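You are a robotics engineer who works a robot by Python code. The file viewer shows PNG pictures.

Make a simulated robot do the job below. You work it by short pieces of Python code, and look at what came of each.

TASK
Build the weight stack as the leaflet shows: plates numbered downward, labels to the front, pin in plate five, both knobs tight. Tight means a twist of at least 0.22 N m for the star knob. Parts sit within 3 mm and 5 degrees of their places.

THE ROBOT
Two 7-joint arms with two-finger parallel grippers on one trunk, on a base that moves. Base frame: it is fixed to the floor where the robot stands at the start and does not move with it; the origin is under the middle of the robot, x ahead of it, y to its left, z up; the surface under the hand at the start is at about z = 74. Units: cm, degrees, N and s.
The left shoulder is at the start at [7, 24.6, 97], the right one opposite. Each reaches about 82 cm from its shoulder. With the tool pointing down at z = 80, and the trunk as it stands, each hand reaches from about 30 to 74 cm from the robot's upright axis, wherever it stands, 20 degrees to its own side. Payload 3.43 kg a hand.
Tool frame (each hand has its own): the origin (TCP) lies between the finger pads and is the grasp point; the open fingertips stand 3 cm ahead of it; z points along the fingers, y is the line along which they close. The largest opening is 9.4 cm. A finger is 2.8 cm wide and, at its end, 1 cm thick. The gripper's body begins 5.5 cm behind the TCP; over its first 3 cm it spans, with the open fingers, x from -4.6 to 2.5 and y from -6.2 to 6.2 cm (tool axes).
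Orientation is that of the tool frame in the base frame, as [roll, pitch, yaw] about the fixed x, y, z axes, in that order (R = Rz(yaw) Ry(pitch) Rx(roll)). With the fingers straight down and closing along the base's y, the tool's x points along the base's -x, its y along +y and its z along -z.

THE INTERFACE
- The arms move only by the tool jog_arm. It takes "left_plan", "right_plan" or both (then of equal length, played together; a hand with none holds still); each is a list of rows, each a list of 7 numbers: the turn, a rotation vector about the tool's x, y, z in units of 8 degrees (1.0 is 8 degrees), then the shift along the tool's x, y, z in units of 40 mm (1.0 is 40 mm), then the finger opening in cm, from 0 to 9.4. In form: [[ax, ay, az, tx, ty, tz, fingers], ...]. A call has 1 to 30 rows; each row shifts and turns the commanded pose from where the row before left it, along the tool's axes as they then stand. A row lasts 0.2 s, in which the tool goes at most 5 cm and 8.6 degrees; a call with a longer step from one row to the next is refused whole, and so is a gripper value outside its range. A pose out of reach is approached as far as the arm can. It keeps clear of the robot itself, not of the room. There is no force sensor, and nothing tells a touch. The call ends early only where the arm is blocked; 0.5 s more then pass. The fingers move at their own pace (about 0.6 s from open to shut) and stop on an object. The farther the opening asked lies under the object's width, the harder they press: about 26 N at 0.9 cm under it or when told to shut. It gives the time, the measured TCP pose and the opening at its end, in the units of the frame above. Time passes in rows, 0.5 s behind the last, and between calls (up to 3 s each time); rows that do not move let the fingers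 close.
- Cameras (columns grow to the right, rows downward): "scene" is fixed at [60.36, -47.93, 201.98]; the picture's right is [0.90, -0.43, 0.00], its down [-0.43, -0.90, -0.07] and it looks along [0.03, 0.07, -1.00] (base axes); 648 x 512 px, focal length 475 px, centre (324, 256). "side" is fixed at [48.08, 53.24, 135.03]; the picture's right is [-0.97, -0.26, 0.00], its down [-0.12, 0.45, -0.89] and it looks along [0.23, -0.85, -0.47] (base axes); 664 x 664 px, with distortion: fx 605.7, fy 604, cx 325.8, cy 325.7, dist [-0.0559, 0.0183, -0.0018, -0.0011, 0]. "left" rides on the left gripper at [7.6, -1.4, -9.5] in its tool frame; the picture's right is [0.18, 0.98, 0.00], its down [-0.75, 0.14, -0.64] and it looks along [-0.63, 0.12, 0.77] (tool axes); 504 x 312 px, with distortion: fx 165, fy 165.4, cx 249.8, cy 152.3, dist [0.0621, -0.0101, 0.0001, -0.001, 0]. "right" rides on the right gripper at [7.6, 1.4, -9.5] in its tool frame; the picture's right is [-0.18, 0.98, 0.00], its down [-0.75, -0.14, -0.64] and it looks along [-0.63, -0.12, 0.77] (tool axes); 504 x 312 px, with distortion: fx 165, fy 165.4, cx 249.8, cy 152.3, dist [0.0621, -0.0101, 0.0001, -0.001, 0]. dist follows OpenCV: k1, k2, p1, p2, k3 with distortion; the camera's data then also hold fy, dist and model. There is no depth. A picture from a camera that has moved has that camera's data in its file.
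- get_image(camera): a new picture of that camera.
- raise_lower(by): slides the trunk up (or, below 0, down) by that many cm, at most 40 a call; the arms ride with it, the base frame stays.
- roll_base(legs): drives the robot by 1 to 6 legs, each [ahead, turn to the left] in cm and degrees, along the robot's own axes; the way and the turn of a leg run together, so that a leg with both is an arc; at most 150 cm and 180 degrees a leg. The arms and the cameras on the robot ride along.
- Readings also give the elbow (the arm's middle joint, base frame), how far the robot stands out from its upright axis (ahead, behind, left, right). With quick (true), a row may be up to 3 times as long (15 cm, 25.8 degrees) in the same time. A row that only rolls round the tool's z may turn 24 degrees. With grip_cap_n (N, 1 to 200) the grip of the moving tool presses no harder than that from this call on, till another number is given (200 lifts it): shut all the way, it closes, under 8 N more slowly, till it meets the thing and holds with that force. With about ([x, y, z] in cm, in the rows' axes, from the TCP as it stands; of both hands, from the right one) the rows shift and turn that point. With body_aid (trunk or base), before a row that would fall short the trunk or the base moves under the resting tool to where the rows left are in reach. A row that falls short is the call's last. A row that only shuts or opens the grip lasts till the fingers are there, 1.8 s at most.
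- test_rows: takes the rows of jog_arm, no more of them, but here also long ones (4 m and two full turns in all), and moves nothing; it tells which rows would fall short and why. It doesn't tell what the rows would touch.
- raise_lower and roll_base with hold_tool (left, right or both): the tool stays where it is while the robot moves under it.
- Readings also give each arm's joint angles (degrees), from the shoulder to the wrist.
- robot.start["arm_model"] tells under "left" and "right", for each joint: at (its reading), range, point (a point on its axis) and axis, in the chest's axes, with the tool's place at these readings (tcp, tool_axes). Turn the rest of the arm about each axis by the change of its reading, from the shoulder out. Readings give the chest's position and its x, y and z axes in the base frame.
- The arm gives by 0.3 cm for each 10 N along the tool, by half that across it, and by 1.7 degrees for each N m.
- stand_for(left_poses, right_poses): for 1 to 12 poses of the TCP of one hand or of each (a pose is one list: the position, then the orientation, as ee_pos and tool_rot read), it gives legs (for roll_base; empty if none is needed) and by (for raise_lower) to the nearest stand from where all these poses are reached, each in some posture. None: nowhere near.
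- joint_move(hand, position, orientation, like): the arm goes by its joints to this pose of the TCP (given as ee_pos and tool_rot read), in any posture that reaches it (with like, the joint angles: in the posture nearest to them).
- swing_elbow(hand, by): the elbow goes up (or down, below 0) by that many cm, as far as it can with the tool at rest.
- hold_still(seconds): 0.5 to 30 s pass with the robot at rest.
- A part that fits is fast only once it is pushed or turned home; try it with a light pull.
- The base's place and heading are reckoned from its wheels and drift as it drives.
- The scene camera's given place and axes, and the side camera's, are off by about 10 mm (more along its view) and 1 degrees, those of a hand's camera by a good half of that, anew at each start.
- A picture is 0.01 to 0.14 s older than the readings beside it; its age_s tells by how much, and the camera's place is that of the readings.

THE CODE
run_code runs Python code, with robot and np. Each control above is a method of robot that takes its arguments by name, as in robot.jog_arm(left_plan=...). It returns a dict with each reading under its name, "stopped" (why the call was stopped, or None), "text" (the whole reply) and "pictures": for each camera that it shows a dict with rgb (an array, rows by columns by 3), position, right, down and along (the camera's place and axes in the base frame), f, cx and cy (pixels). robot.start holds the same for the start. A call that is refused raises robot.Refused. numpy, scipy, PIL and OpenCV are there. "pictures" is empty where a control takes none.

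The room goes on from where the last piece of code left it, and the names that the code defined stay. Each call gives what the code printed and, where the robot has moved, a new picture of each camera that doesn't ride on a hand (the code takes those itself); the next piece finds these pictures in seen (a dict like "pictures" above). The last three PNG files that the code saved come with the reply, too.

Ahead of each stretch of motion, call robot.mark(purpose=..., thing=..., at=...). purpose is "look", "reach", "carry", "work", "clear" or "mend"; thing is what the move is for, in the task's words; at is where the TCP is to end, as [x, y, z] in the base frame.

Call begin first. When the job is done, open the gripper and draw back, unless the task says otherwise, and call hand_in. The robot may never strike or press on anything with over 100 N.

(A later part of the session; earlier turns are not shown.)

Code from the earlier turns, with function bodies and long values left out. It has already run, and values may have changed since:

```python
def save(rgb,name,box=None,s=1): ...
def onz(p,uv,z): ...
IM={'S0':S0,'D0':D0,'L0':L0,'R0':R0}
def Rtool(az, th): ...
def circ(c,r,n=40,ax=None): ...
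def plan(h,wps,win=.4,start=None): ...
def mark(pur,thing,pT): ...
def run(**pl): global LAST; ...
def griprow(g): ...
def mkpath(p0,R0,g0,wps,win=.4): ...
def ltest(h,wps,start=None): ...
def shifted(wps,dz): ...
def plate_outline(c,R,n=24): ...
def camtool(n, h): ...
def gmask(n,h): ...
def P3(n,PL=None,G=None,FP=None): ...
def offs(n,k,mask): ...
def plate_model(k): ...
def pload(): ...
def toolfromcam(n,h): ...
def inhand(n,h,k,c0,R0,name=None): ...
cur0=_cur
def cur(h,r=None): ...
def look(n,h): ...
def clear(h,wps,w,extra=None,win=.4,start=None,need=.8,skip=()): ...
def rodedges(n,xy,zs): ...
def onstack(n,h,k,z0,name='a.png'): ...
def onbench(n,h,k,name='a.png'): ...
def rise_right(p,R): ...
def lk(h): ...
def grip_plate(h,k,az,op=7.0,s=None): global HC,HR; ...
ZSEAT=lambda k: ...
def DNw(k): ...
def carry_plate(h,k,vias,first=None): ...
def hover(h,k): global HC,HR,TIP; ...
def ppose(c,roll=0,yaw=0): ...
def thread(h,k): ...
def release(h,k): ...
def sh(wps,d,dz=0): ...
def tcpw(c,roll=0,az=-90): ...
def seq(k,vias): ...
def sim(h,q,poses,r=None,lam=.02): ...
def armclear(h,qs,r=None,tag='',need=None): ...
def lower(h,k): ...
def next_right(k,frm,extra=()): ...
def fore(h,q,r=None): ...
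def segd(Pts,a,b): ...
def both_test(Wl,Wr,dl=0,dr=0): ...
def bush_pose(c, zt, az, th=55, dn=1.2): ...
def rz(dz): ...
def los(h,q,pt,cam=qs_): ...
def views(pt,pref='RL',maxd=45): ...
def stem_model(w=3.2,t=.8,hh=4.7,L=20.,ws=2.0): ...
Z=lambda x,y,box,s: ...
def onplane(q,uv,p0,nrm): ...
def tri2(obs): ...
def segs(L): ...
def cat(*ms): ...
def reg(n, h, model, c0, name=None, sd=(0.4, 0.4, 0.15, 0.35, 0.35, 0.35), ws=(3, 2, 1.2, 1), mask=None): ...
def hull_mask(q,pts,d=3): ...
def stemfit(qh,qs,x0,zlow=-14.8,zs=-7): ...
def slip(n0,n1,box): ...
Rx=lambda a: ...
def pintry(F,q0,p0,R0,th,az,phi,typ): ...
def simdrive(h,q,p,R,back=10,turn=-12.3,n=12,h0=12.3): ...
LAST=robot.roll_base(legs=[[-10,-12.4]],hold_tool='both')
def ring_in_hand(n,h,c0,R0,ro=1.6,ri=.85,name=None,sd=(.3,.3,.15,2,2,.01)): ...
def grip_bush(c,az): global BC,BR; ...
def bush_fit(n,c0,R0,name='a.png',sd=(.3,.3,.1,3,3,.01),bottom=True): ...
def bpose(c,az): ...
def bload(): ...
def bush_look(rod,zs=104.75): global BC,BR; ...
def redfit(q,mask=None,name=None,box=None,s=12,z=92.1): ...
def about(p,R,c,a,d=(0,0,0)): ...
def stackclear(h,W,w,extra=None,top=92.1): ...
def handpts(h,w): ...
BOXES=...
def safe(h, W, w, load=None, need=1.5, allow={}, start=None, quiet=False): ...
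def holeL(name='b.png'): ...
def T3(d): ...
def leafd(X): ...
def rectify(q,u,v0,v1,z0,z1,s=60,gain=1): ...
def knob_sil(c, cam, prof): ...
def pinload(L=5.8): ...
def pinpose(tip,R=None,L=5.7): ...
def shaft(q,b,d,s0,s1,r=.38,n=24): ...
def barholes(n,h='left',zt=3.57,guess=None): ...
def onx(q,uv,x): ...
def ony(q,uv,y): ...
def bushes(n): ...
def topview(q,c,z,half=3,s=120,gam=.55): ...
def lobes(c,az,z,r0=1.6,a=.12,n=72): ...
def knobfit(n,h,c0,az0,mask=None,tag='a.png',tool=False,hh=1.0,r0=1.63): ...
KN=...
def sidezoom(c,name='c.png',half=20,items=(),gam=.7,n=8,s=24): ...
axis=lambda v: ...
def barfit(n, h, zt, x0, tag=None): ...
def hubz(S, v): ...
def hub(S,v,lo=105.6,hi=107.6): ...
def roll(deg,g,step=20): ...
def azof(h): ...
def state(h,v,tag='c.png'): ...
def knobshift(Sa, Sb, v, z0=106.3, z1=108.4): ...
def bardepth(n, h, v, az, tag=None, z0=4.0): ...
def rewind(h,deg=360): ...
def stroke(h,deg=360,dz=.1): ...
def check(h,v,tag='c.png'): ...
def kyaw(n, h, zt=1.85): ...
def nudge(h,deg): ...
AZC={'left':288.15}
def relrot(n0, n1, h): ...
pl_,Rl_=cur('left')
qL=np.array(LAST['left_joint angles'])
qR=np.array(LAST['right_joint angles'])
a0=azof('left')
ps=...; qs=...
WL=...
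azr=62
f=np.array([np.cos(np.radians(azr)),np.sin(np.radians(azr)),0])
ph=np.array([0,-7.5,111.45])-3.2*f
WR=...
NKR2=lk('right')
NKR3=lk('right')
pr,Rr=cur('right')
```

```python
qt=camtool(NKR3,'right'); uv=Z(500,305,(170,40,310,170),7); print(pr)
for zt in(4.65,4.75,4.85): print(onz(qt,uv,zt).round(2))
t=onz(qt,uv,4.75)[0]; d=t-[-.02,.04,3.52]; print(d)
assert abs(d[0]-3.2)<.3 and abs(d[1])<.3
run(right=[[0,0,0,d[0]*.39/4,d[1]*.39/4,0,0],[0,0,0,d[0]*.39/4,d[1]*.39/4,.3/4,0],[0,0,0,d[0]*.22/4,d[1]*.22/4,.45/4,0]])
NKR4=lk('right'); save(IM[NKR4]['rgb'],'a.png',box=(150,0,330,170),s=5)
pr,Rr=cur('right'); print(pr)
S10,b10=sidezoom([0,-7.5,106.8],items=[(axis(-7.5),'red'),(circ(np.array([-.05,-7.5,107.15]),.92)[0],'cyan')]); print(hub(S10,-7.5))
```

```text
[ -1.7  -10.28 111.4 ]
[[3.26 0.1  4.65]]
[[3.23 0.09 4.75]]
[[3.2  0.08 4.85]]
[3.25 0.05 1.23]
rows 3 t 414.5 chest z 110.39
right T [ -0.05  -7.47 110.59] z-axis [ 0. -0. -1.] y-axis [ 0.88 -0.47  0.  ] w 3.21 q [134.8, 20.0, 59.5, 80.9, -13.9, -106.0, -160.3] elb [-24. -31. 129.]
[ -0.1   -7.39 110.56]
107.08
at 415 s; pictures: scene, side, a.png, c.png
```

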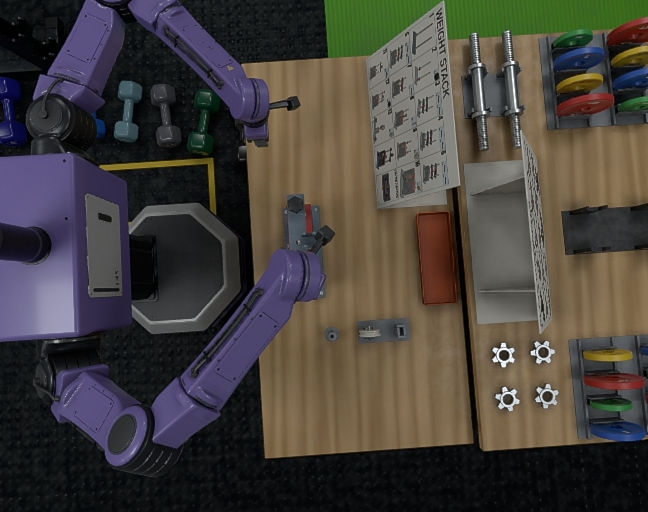

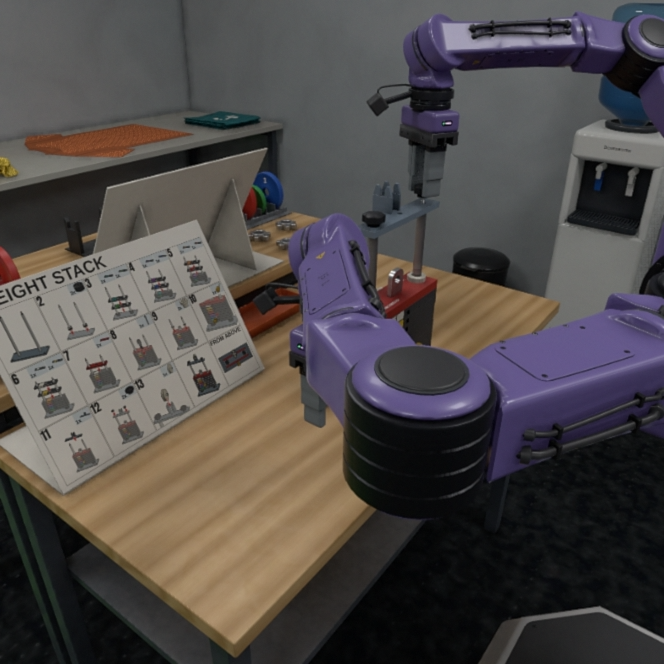

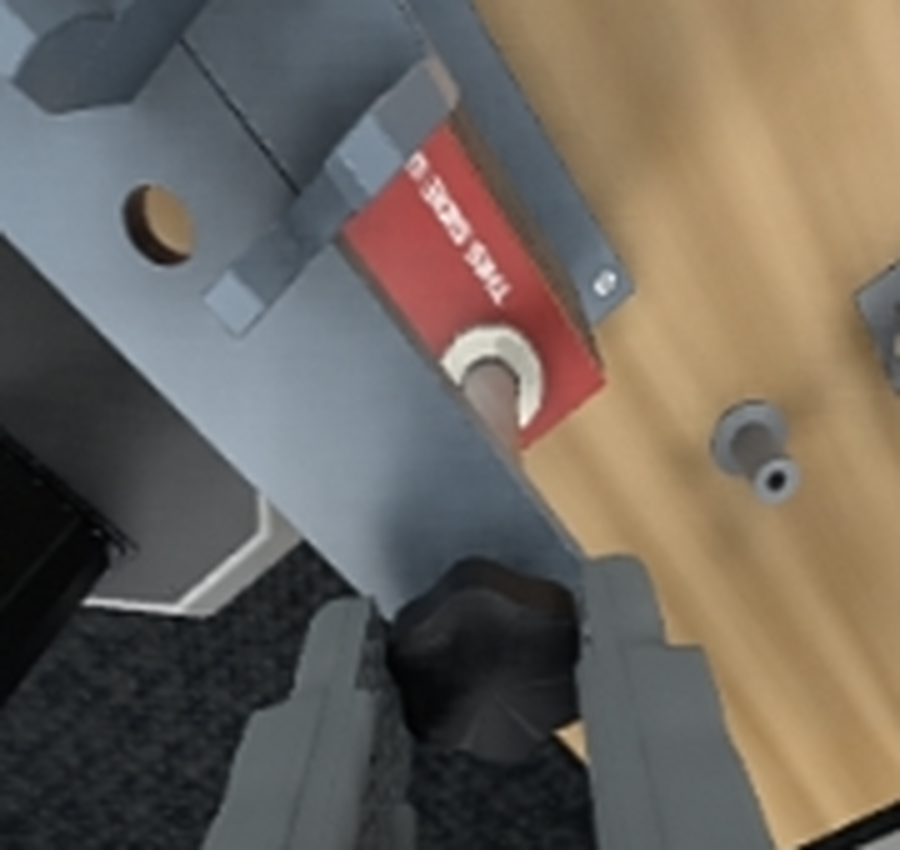

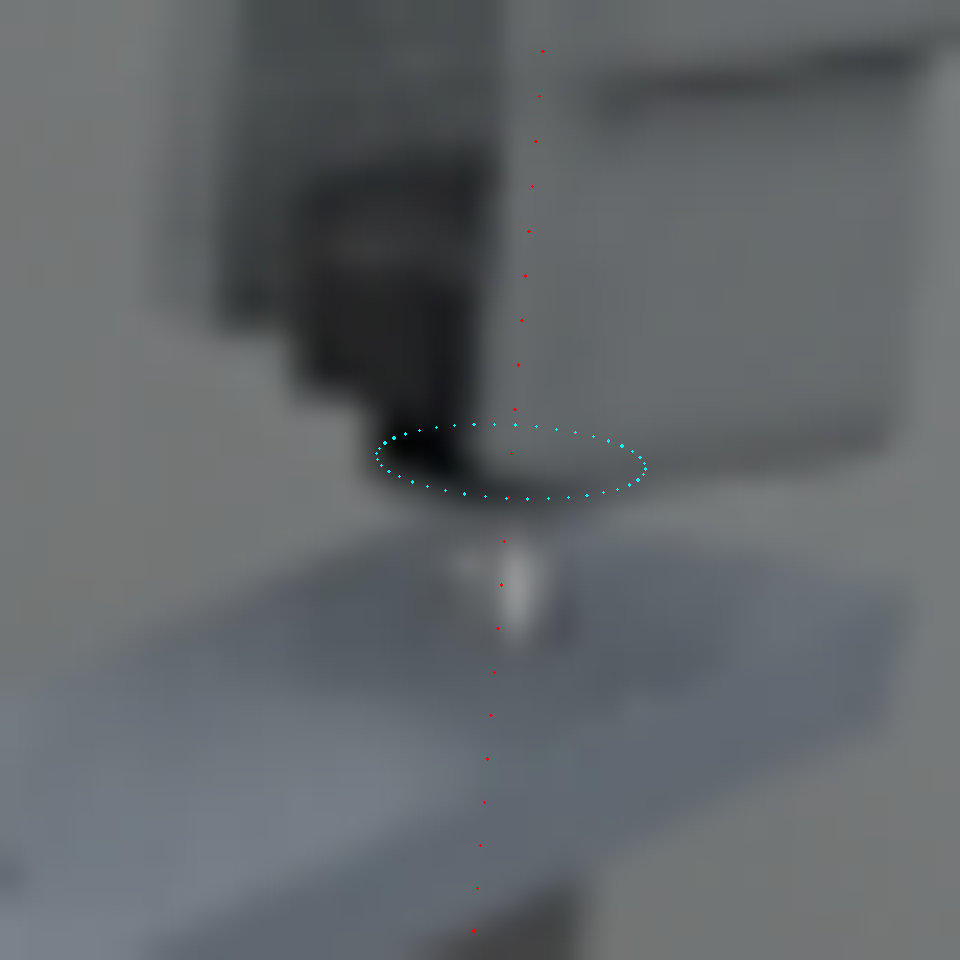

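```python
mark('work','star knob',[0,-7.5,109.5])
z0=cur0('right')[0][2]
run(right=[[0,0,0,0,0,.35/4,0],[0,0,0,0,0,.25/4,0],[0,0,0,0,0,.15/4,0]])
NKR5=lk('right'); knobfit(NKR5,'right',[0,0,1.75],0,tag=None,tool=True,mask=gmask(NKR5,'right'))
S11,_=sidezoom([0,-7.5,106.8],name='a.png',items=[(axis(-7.5),'red'),(circ(np.array([-.05,-7.5,106.55]),1.)[0],'cyan')]); hz=hub(S11,-7.5); print('hub',hz,'down',z0-cur0('right')[0][2],azof('right'))
print(relrot(NKR4,NKR5,'right')); print([l for l in LAST['text'].split('\n') if 'allow' in l])
AZC['right']=azof('right')
if hz<106.64:
    assert 'short' not in robot.test_rows(right_plan=roll(360,0.,23.9))['text']
    run(right=roll(360,0.,23.9)); NKR6=lk('right'); print(kyaw(NKR6,'right',1.75)); relrot(NKR5,NKR6,'right')
    S12,_=sidezoom([0,-7.5,106.8],items=[(axis(-7.5),'red'),(circ(np.array([-.05,-7.5,106.55]),1.)[0],'cyan')]); print('hub',hub(S12,-7.5),azof('right'))
```

```text
rows 3 t 415.6 chest z 110.4
right T [ -0.04  -7.53 110.02] z-axis [ 0. -0. -1.] y-axis [ 0.89 -0.46  0.  ] w 3.22 q [134.3, 20.3, 59.4, 81.5, -14.8, -105.1, -160.9] elb [-24. -31. 129.]
R154 knob [-0.02  0.04  1.75] az -0.0 (53, 0.08)
hub 106.45 down 0.5700000000000074 62.36827464172838
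turn [-0.01 -0.02 -0.45] shift [-0.04 -0.04  0.49] n 254 med 0.04
[-0.01 -0.02 -0.45 -0.04 -0.04  0.49]
["right joints allow a turn about the tool's z of: [230.0, -60.0]"]
rows 17 t 419.5 chest z 110.41
right T [  0.02  -7.57 109.93] z-axis [ 0. -0. -1.] y-axis [ 0.89 -0.46  0.  ] w 3.22 q [158.4, -15.1, 10.6, 81.6, 36.1, -88.4, 156.1] elb [-32. -15. 135.]
(np.float64(-0.028416589960187366), (56, 0.08), array([-0.01,  0.04,  1.75]))
turn [ 0.25  0.12 -0.15] shift [-0.05  0.07  0.14] n 270 med 0.04
hub 106.33 62.468274641728385
at 419 s; pictures: scene, side, a.png, c.png
```

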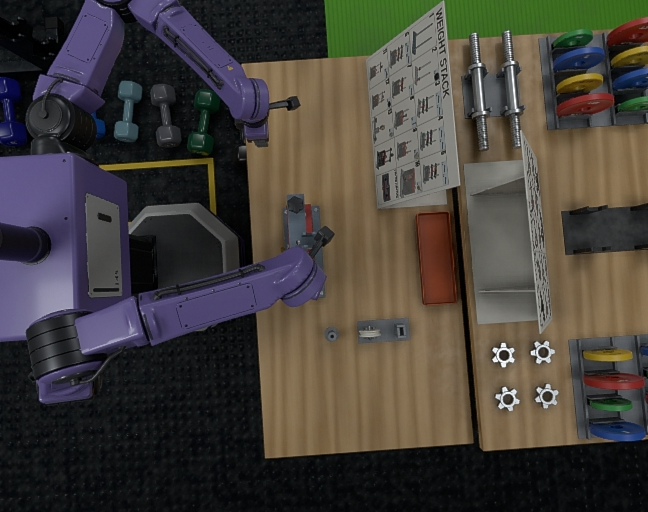

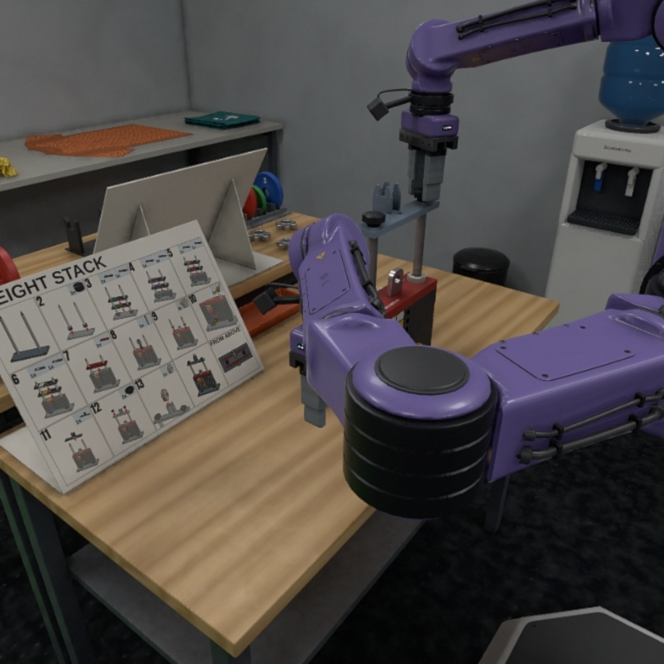

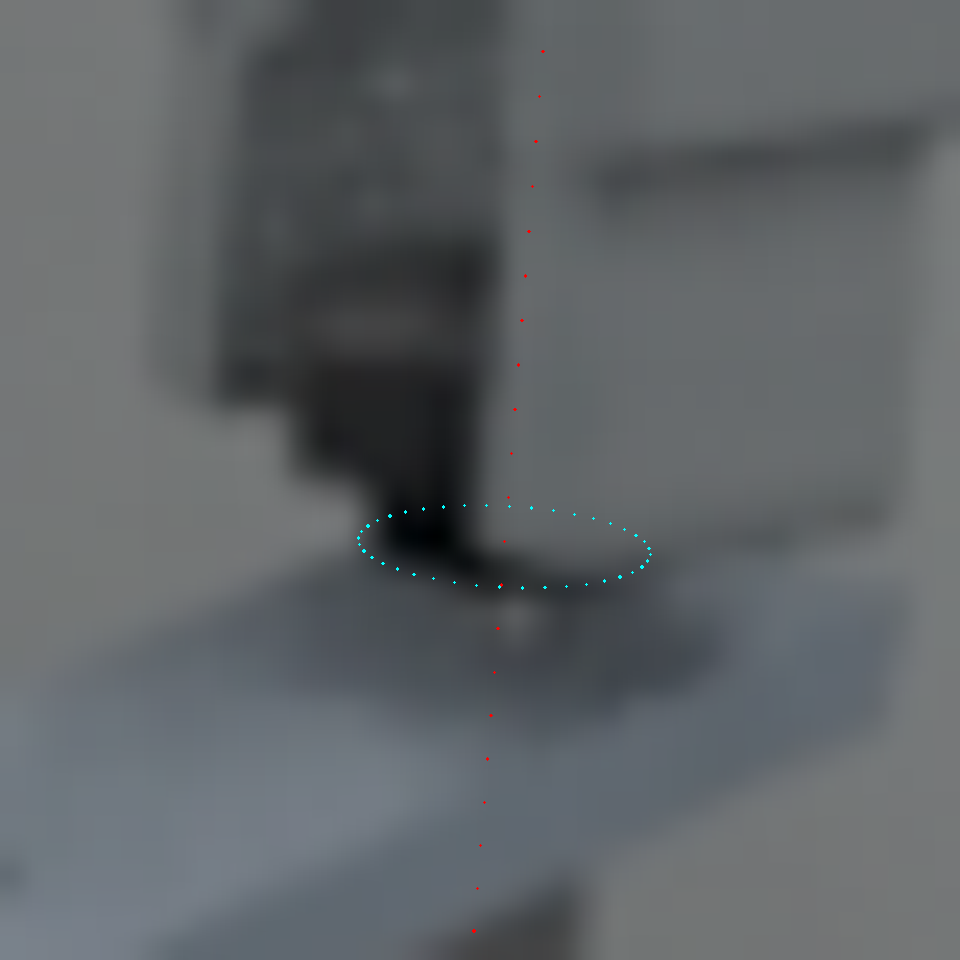

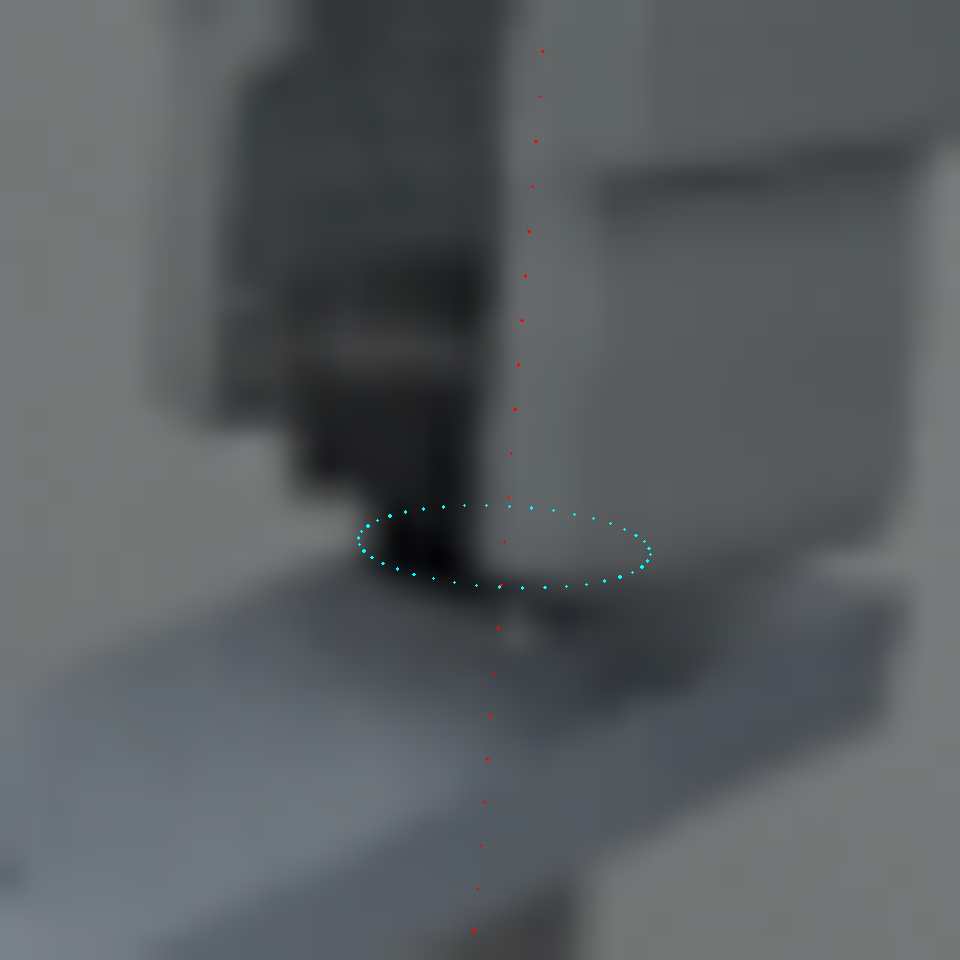

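```python
prev=NKR6
for k,dz in enumerate((.06,.15,.13)):
    rewind('right'); n=lk('right'); a,st,c=kyaw(n,'right',1.7); print('  open: knob',round(a,1),c)
    assert abs(a)<4 and np.abs(c[:2]).max()<.25
    run(right=griprow(0.)); assert 3.1<LAST['right_width']<3.35
    run(right=[[0,0,0,0,0,dz/4,0.]]+roll(360,0.,23.9))
    n=lk('right'); a,st,c=kyaw(n,'right',1.7); x=relrot(prev,n,'right'); S,_=sidezoom([0,-7.5,106.8],items=[(axis(-7.5),'red'),(circ(np.array([-.05,-7.5,106.05]),1.)[0],'cyan')])
    print('TURN',k+2,n,'knob yaw',round(a,1),c,'hub',hub(S,-7.5),'az',round(azof('right'),2),'w',LAST['right_width']); prev=n
    if abs(a)>3 or x[2]<-.35 or x[5]<.06: break
```

```text
rows 18 t 423.9 chest z 110.59
right T [ -0.01  -7.42 110.04] z-axis [ 0.  0. -1.] y-axis [ 0.89 -0.46  0.  ] w 4.62 q [106.3, 25.8, 98.2, 82.0, -26.1, -135.8, -132.4] elb [-19. -33. 119.]
  open: knob 0.3 [-0.01  0.12  1.7 ]
rows 1 t 424.6 chest z 110.59
right T [ -0.01  -7.48 109.84] z-axis [ 0.  0. -1.] y-axis [ 0.88 -0.47 -0.  ] w 3.24 q [106.3, 25.7, 98.1, 81.8, -26.1, -135.8, -132.5] elb [-19. -33. 119.]
rows 18 t 428.8 chest z 110.47
right T [  0.06  -7.37 109.83] z-axis [-0. -0. -1.] y-axis [ 0.89 -0.46 -0.  ] w 3.24 q [157.9, -13.7, 12.1, 81.6, 33.9, -88.1, 157.6] elb [-32. -16. 135.]
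turn [ 0.04 -0.03  0.24] shift [ 0.07 -0.02  0.11] n 276 med 0.04
TURN 2 R157 knob yaw -0.2 [-0.04  0.05  1.7 ] hub 106.24 az 62.37 w 3.24
rows 18 t 433.2 chest z 110.29
right T [  0.09  -7.52 110.04] z-axis [ 0.  0. -1.] y-axis [ 0.89 -0.46 -0.  ] w 4.66 q [106.7, 25.7, 98.0, 81.7, -25.8, -136.0, -132.4] elb [-19. -33. 119.]
  open: knob 0.6 [0.06 0.08 1.7 ]
rows 1 t 434.1 chest z 110.29
right T [  0.11  -7.5  110.02] z-axis [ 0.  0. -1.] y-axis [ 0.89 -0.46 -0.  ] w 3.23 q [106.7, 25.6, 98.0, 81.6, -25.8, -135.9, -132.5] elb [-19. -33. 119.]
rows 18 t 438.2 chest z 110.45
right T [ -0.03  -7.47 109.87] z-axis [ 0.  0. -1.] y-axis [ 0.88 -0.47  0.  ] w 3.23 q [158.2, -14.1, 11.6, 81.8, 34.6, -87.8, 157.5] elb [-32. -16. 135.]
turn [-0.14  0.23  0.5 ] shift [-0.1   0.07  0.05] n 281 med 0.04
TURN 3 R159 knob yaw 0.6 [0.03 0.03 1.7 ] hub 106.12 az 61.67 w 3.23
at 438 s; pictures: scene, side, c.png
```

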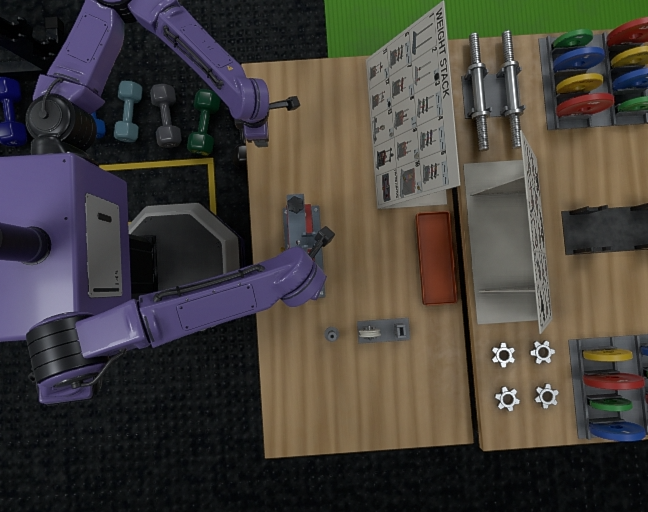

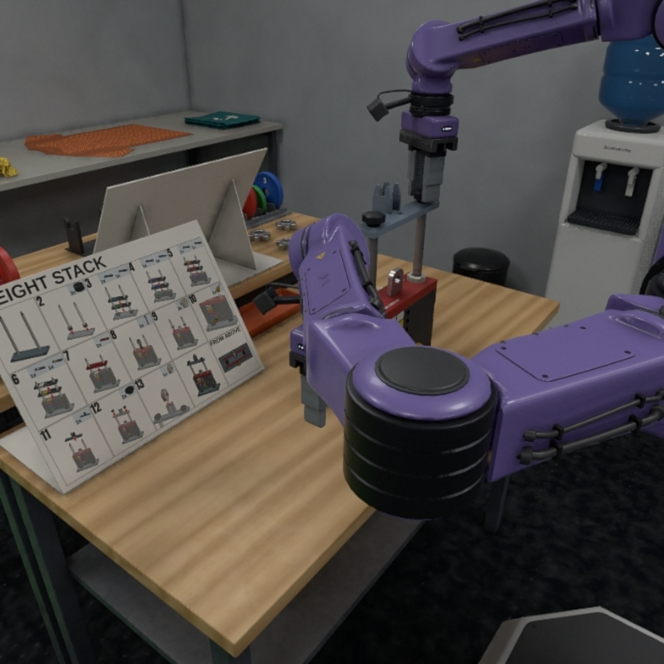

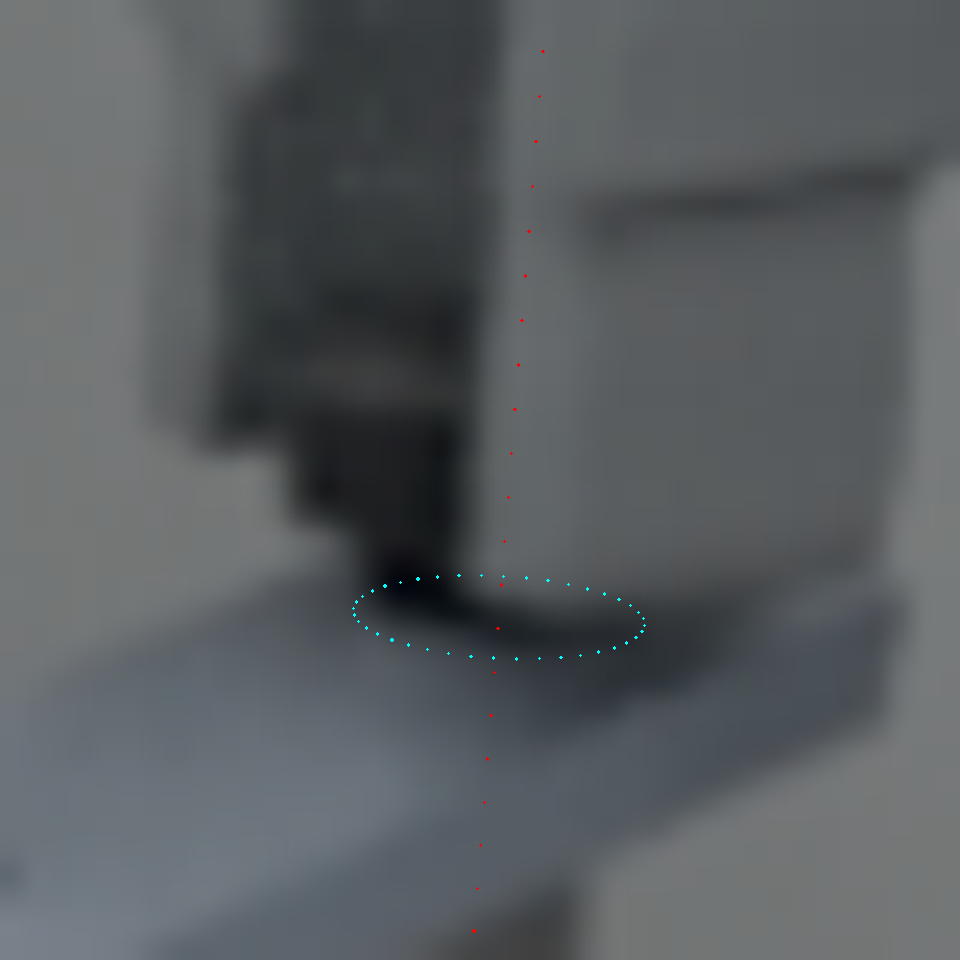

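```python
for rw in(420,405,390,360):
    t=robot.test_rows(right_plan=roll(-rw,4.6,23.9))['text']; print(rw,t[:150])
    if 'short' not in t: break
q2=sim('right',np.array(LAST['right_joint angles']),[(np.array([0,-7.5,109.7]),Rtool(62+k*rw/14,0)) for k in range(1,15)]); print(q2[-1].round(0)); armclear('right',q2)
print([l for l in LAST['text'].split('\n') if 'allow' in l])
```

```text
420 every row is in reach
[  94.   22.  115.   82.  -20. -160. -171.]
 arm {} joint margin [ 13.  14.  32.  62. 137.   4.   1.] end q [  94.   22.  115.   82.  -20. -160. -171.] elb [-17. -32. 114.]
["right joints allow a turn about the tool's z of: [10.0, -360.0]"]
at 438 s; pictures: scene, side
```

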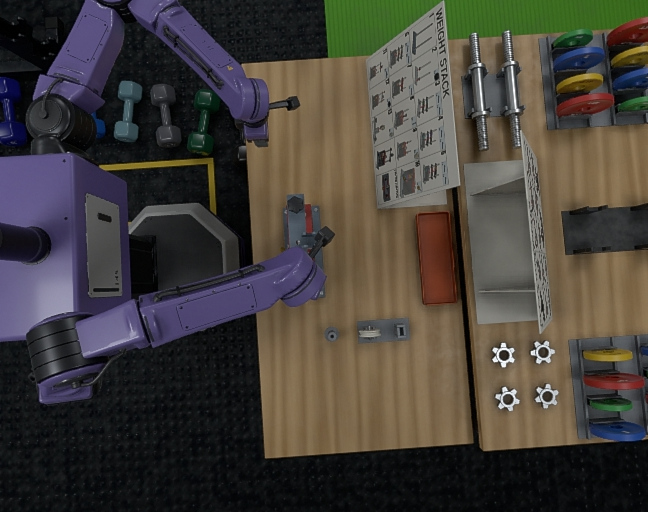

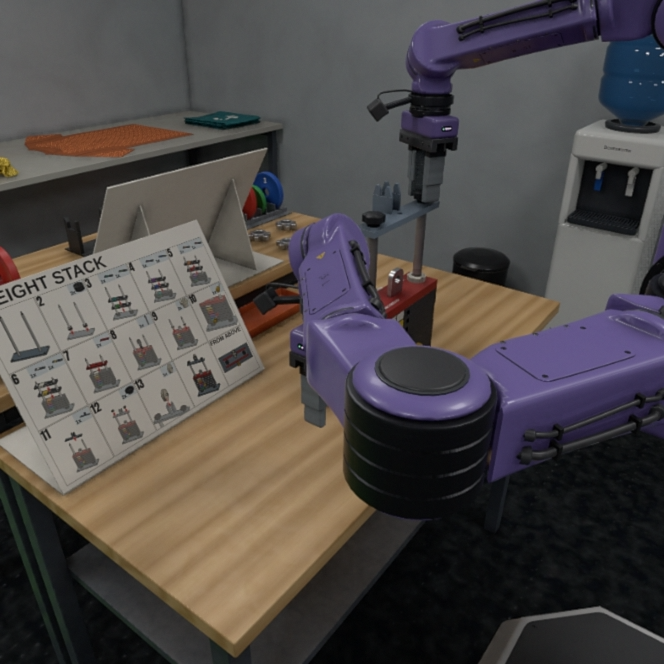

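```python
run(right=griprow(4.6)+roll(-420,4.6,23.9)+[[0,0,0,0,0,.12/4,4.6]]); n=lk('right'); a,st,c=kyaw(n,'right',1.7); print('  open: knob',round(a,1),c,azof('right'))
assert abs(a)<4 and np.abs(c[:2]).max()<.25
S,_=sidezoom([0,-7.5,106.8],name='a.png',items=[(axis(-7.5),'red'),(circ(np.array([-.05,-7.5,106.05]),1.)[0],'cyan')]); print('hub',hub(S,-7.5))
AZC['right']=122.1
run(right=griprow(0.),grip_cap_n=20); assert 3.1<LAST['right_width']<3.35
AZC['right']-=360
run(right=[[0,0,0,0,0,.08/4,0.]]+roll(360,0.,23)); n=lk('right'); a,st,c=kyaw(n,'right',1.7); print(n,'knob',round(a,1),c,'lag',(azof('right')-AZC['right']+180)%360-180,LAST['right_width'])
S,_=sidezoom([0,-7.5,106.8],items=[(axis(-7.5),'red'),(circ(np.array([-.05,-7.5,106.05]),1.)[0],'cyan')]); print('hub',hub(S,-7.5))
```

```text
rows 21 t 443.0 chest z 110.08
right T [  0.04  -7.44 109.61] z-axis [ 0. -0. -1.] y-axis [ 0.84  0.54 -0.  ] w 4.65 q [95.2, 22.4, 113.8, 81.4, -20.4, -157.8, -173.8] elb [-18. -32. 114.]
  open: knob 0.8 [-0.06 -0.01  1.7 ] 122.36827464172838
hub 106.21
rows 1 t 443.9 chest z 110.08
right T [ -0.    -7.46 109.6 ] z-axis [-0.   -0.01 -1.  ] y-axis [ 0.85  0.53 -0.  ] w 3.26 q [95.2, 22.4, 113.7, 81.5, -20.3, -157.9, -173.4] elb [-18. -32. 114.]
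rows 18 t 448.2 chest z 110.4
right T [  0.01  -7.56 109.46] z-axis [-0. -0. -1.] y-axis [ 0.85  0.53 -0.  ] w 3.26 q [153.3, -0.5, 25.9, 82.0, 14.4, -87.8, 110.4] elb [-30. -22. 135.]
R161 knob 1.3 [-0.09  0.04  1.7 ] lag -0.13172535827152387 3.26
hub 106.11
at 448 s; pictures: scene, side, a.png, c.png
```

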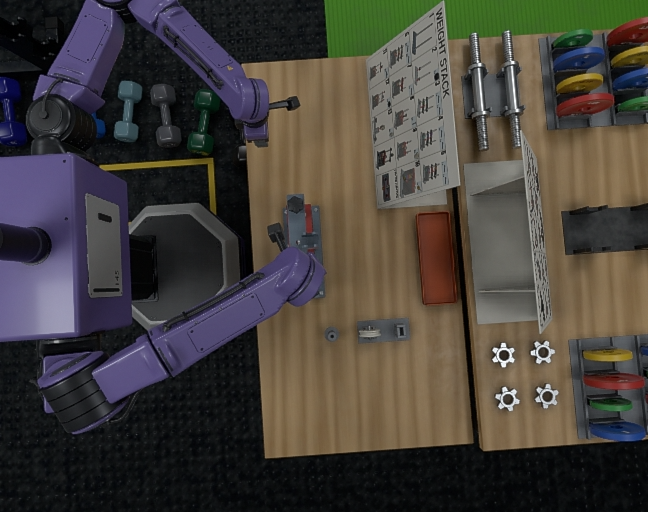

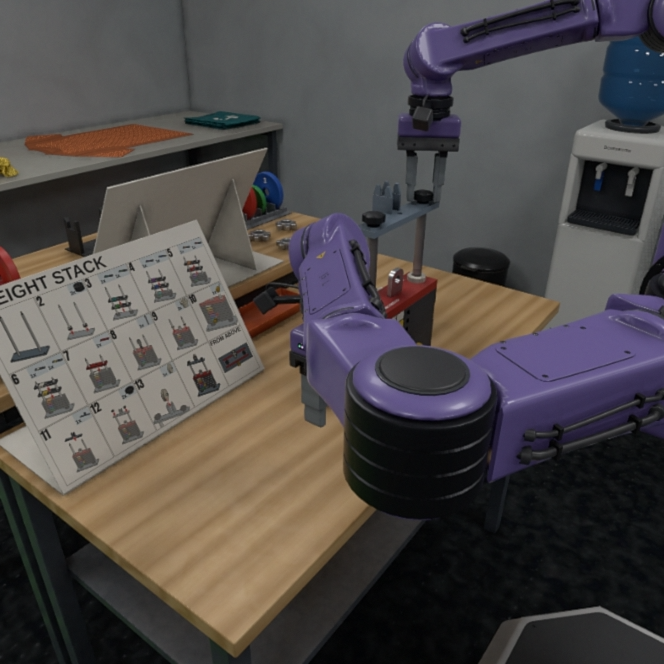

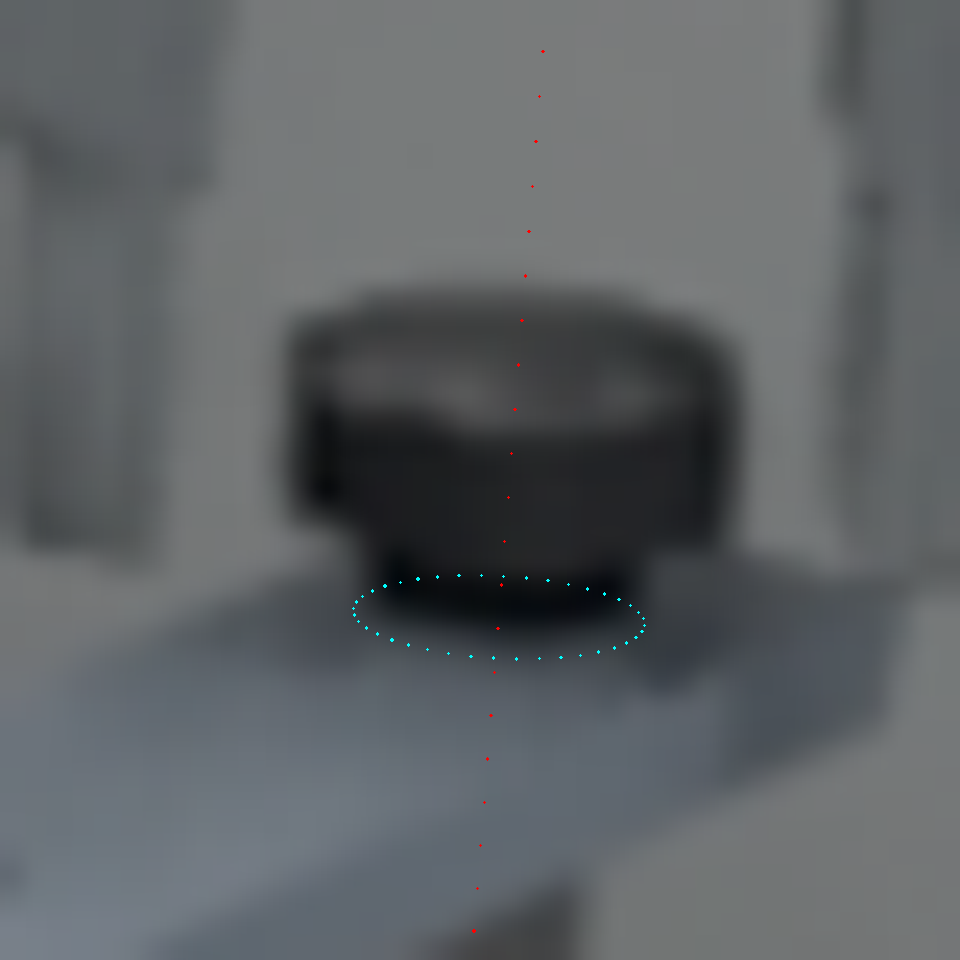

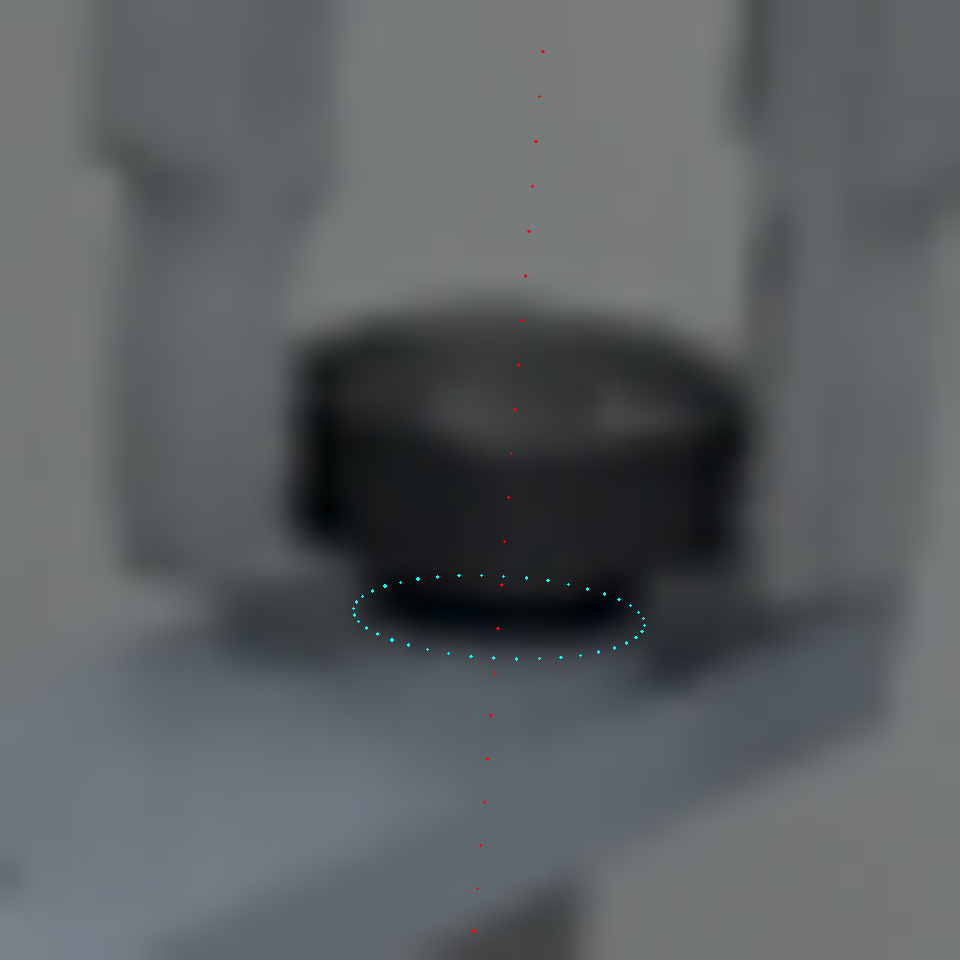

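```python
def nudge(h,deg,zt=1.7):
    AZC[h]-=deg; run(**{h:roll(deg,0.,20)}); n=lk(h); a,st,c=kyaw(n,h,zt)
    lag=(azof(h)-AZC[h]+180)%360-180; print('   ',n,'knob yaw',round(a,1),st,c,'w',LAST[h+'_width'],'lag',round(lag,2)); return a,lag,LAST[h+'_width'],n
a,lag,w,n0=nudge('right',40)
if abs(a)<4:
    print([l for l in LAST['text'].split('\n') if 'allow' in l]); print(robot.test_rows(right_plan=roll(30,0.))['text'])
    a,lag,w,n0=nudge('right',28)
save(np.clip((IM[n0]['rgb']/255.)**.7*255,0,255),'a.png',box=(190,90,300,175),s=9)
```

```text
rows 3 t 449.2 chest z 110.44
right T [  0.01  -7.55 109.45] z-axis [-0.   -0.01 -1.  ] y-axis [ 0.99 -0.13 -0.  ] w 3.26 q [156.2, -7.9, 18.1, 82.0, 24.9, -87.0, 142.6] elb [-31. -19. 135.]
    R162 knob yaw 0.6 (57, 0.06) [-0.08  0.04  1.7 ] w 3.26 lag 0.37
["right joints allow a turn about the tool's z of: [30.0, -360.0]"]
every row is in reach
rows 3 t 450.2 chest z 110.44
right T [  0.04  -7.5  109.47] z-axis [-0. -0. -1.] y-axis [ 0.81 -0.58 -0.  ] w 3.23 q [157.7, -13.2, 12.7, 81.9, 32.9, -87.3, 165.7] elb [-32. -16. 135.]
    R163 knob yaw -6.8 (56, 0.13) [-0.14  0.04  1.7 ] w 3.23 lag 0.27
at 450 s; pictures: scene, side, a.png
```

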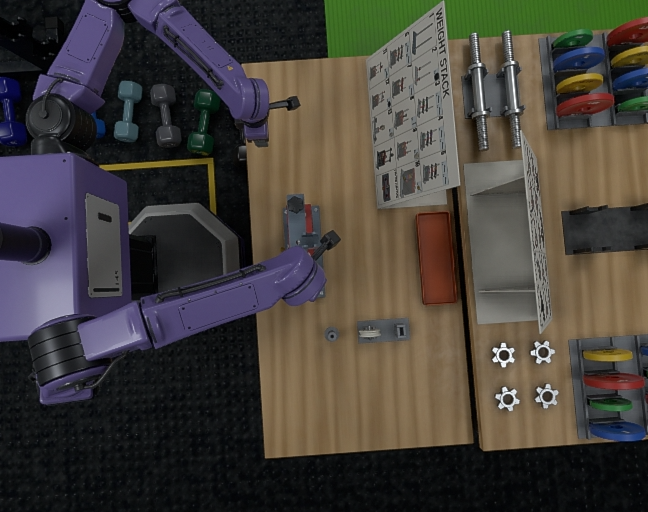

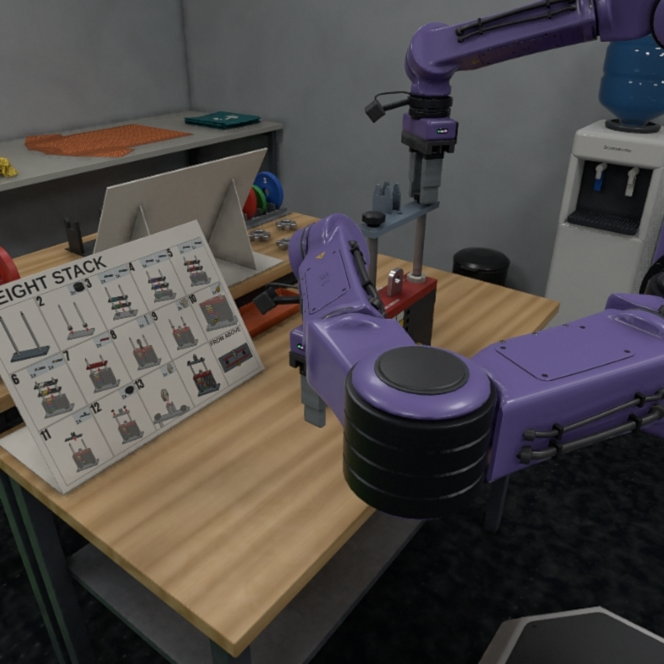

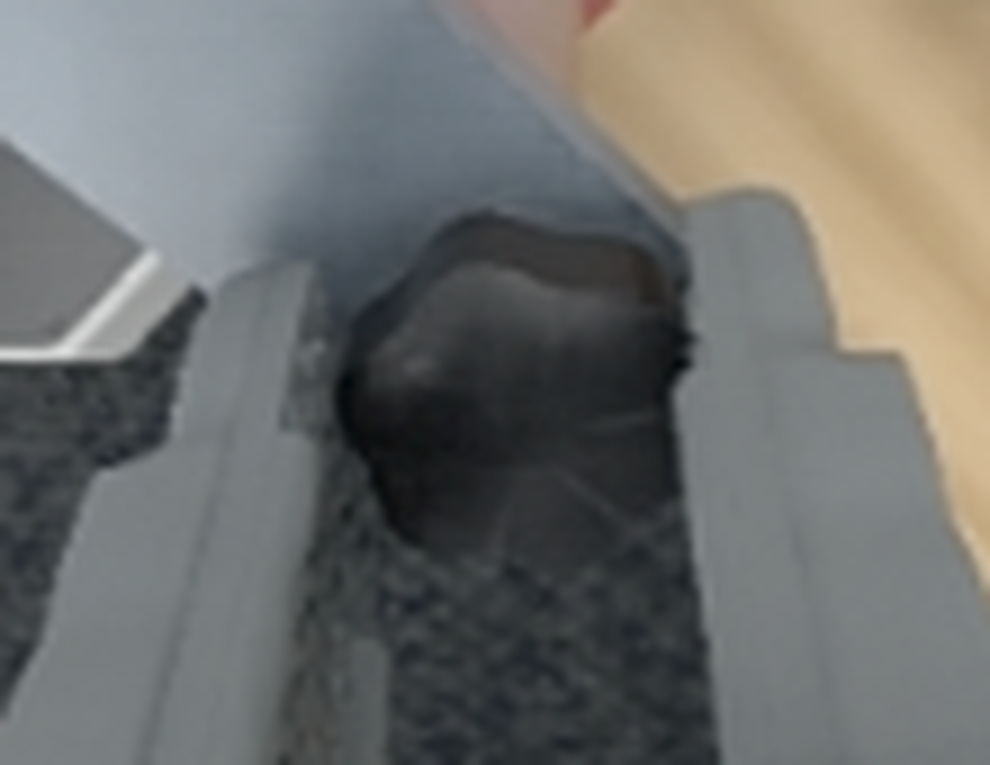

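```python
mark('clear','star knob',[0,-7.5,109.5]); az0=azof('right'); j0=LAST['right_joint angles']
run(right=griprow(4.6)); n1=lk('right'); print(kyaw(n1,'right',1.7)); relrot(n0,n1,'right'); print(az0-azof('right'),np.round(np.array(LAST['right_joint angles'])-j0,1))
save(np.hstack([IM[n0]['rgb'][:200,130:350],IM[n1]['rgb'][:200,130:350]]),'a.png',s=3)
S,_=sidezoom([1,0,107.5],half=50,s=10)
```

```text
rows 1 t 450.7 chest z 110.44
right T [  0.13  -7.36 109.58] z-axis [-0. -0. -1.] y-axis [ 0.81 -0.58 -0.  ] w 4.63 q [157.6, -13.2, 12.7, 81.7, 33.0, -87.5, 165.9] elb [-32. -16. 135.]
(np.float64(-6.24869281973082), (80, 0.15), array([-0.1 ,  0.04,  1.7 ]))
turn [0.01 0.05 0.14] shift [ 0.04 -0.   -0.11] n 310 med 0.04
0.10000000000000853 [-0.1  0.   0.  -0.2  0.1 -0.2  0.2]
at 451 s; pictures: scene, side, a.png, c.png
```

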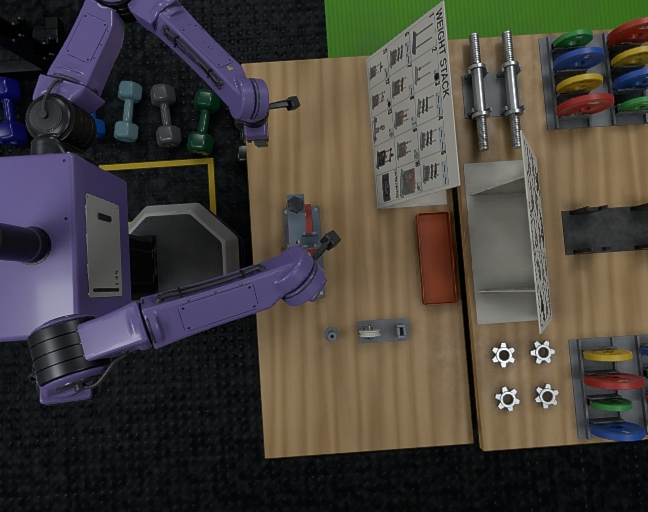

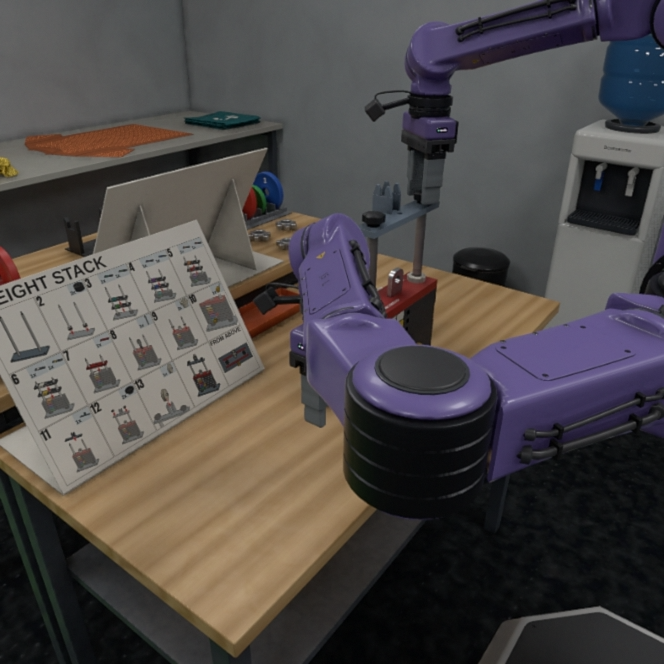

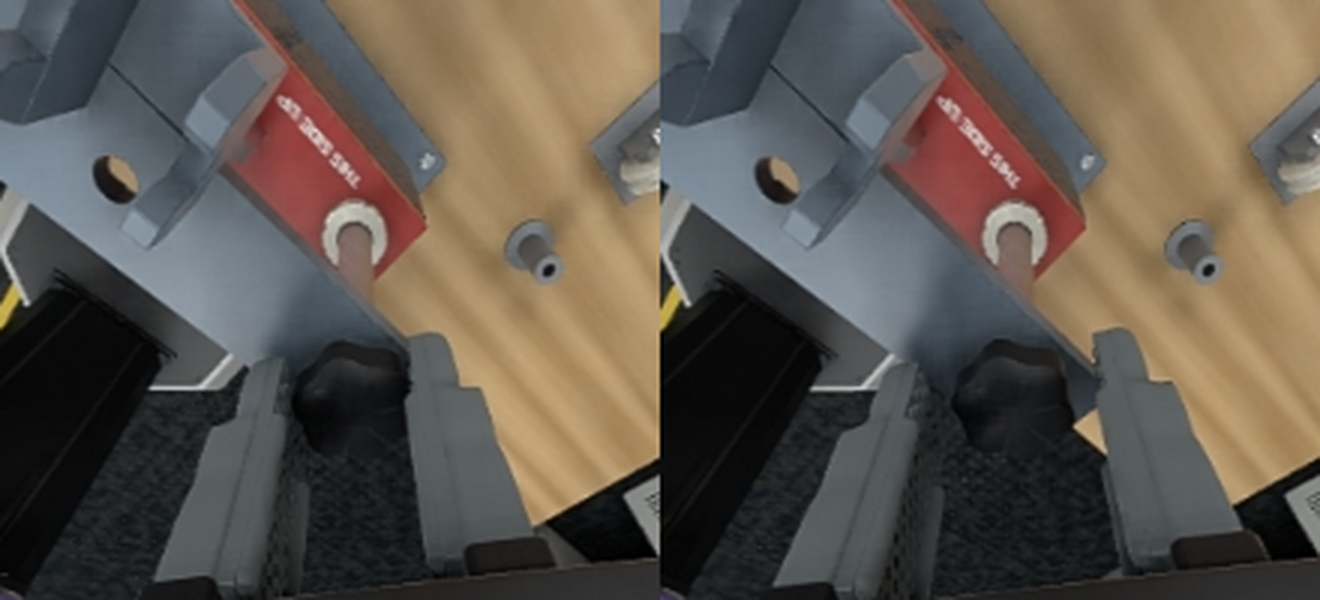

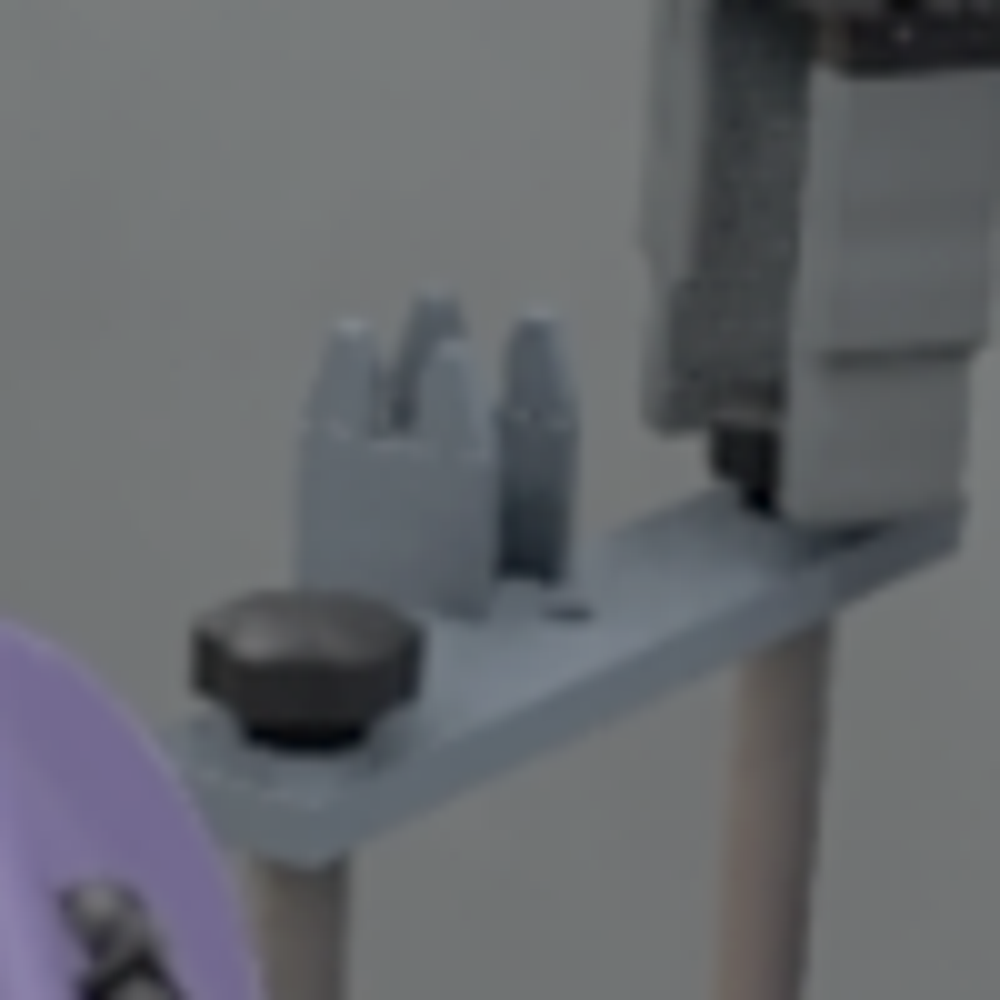

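```python
mark('work','star knob',[0,-7.5,109.5])
AZC['right']+=66
run(right=roll(-66,4.6,23)+[[0,0,0,0,0,.03/4,4.6]]); nb=lk('right'); print(kyaw(nb,'right',1.7)); azf=azof('right')
run(right=griprow(0.),grip_cap_n=23); nc=lk('right'); relrot(nb,nc,'right')
a,lag,w,n0=nudge('right',20); print('lag from free',azof('right')-(azf-20))
save(np.clip((IM[n0]['rgb']/255.)**.7*255,0,255),'a.png',box=(190,90,300,175),s=9)
```

```text
rows 5 t 452.0 chest z 110.4
right T [  0.07  -7.49 109.59] z-axis [ 0. -0. -1.] y-axis [0.86 0.51 0.  ] w 4.63 q [153.8, -1.2, 25.3, 82.0, 15.1, -87.6, 111.5] elb [-30. -22. 135.]
(np.float64(-0.8509558000564397), (84, 0.08), array([-0.02,  0.02,  1.7 ]))
rows 1 t 453.0 chest z 110.4
right T [  0.06  -7.5  109.57] z-axis [ 0. -0. -1.] y-axis [0.86 0.5  0.  ] w 3.24 q [153.7, -1.3, 25.2, 82.0, 15.2, -87.7, 111.6] elb [-30. -22. 135.]
turn [ 0.07 -0.01  0.11] shift [ 0.04 -0.04  0.03] n 373 med 0.04
rows 2 t 453.8 chest z 110.48
right T [  0.05  -7.49 109.57] z-axis [ 0. -0. -1.] y-axis [0.98 0.18 0.  ] w 3.19 q [155.0, -4.4, 21.8, 82.0, 19.6, -87.1, 127.9] elb [-30. -20. 135.]
    R167 knob yaw -6.2 (57, 0.08) [-0.04  0.05  1.7 ] w 3.19 lag 0.57
lag from free 0.30000000000001137
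at 454 s; pictures: scene, side, a.png
```

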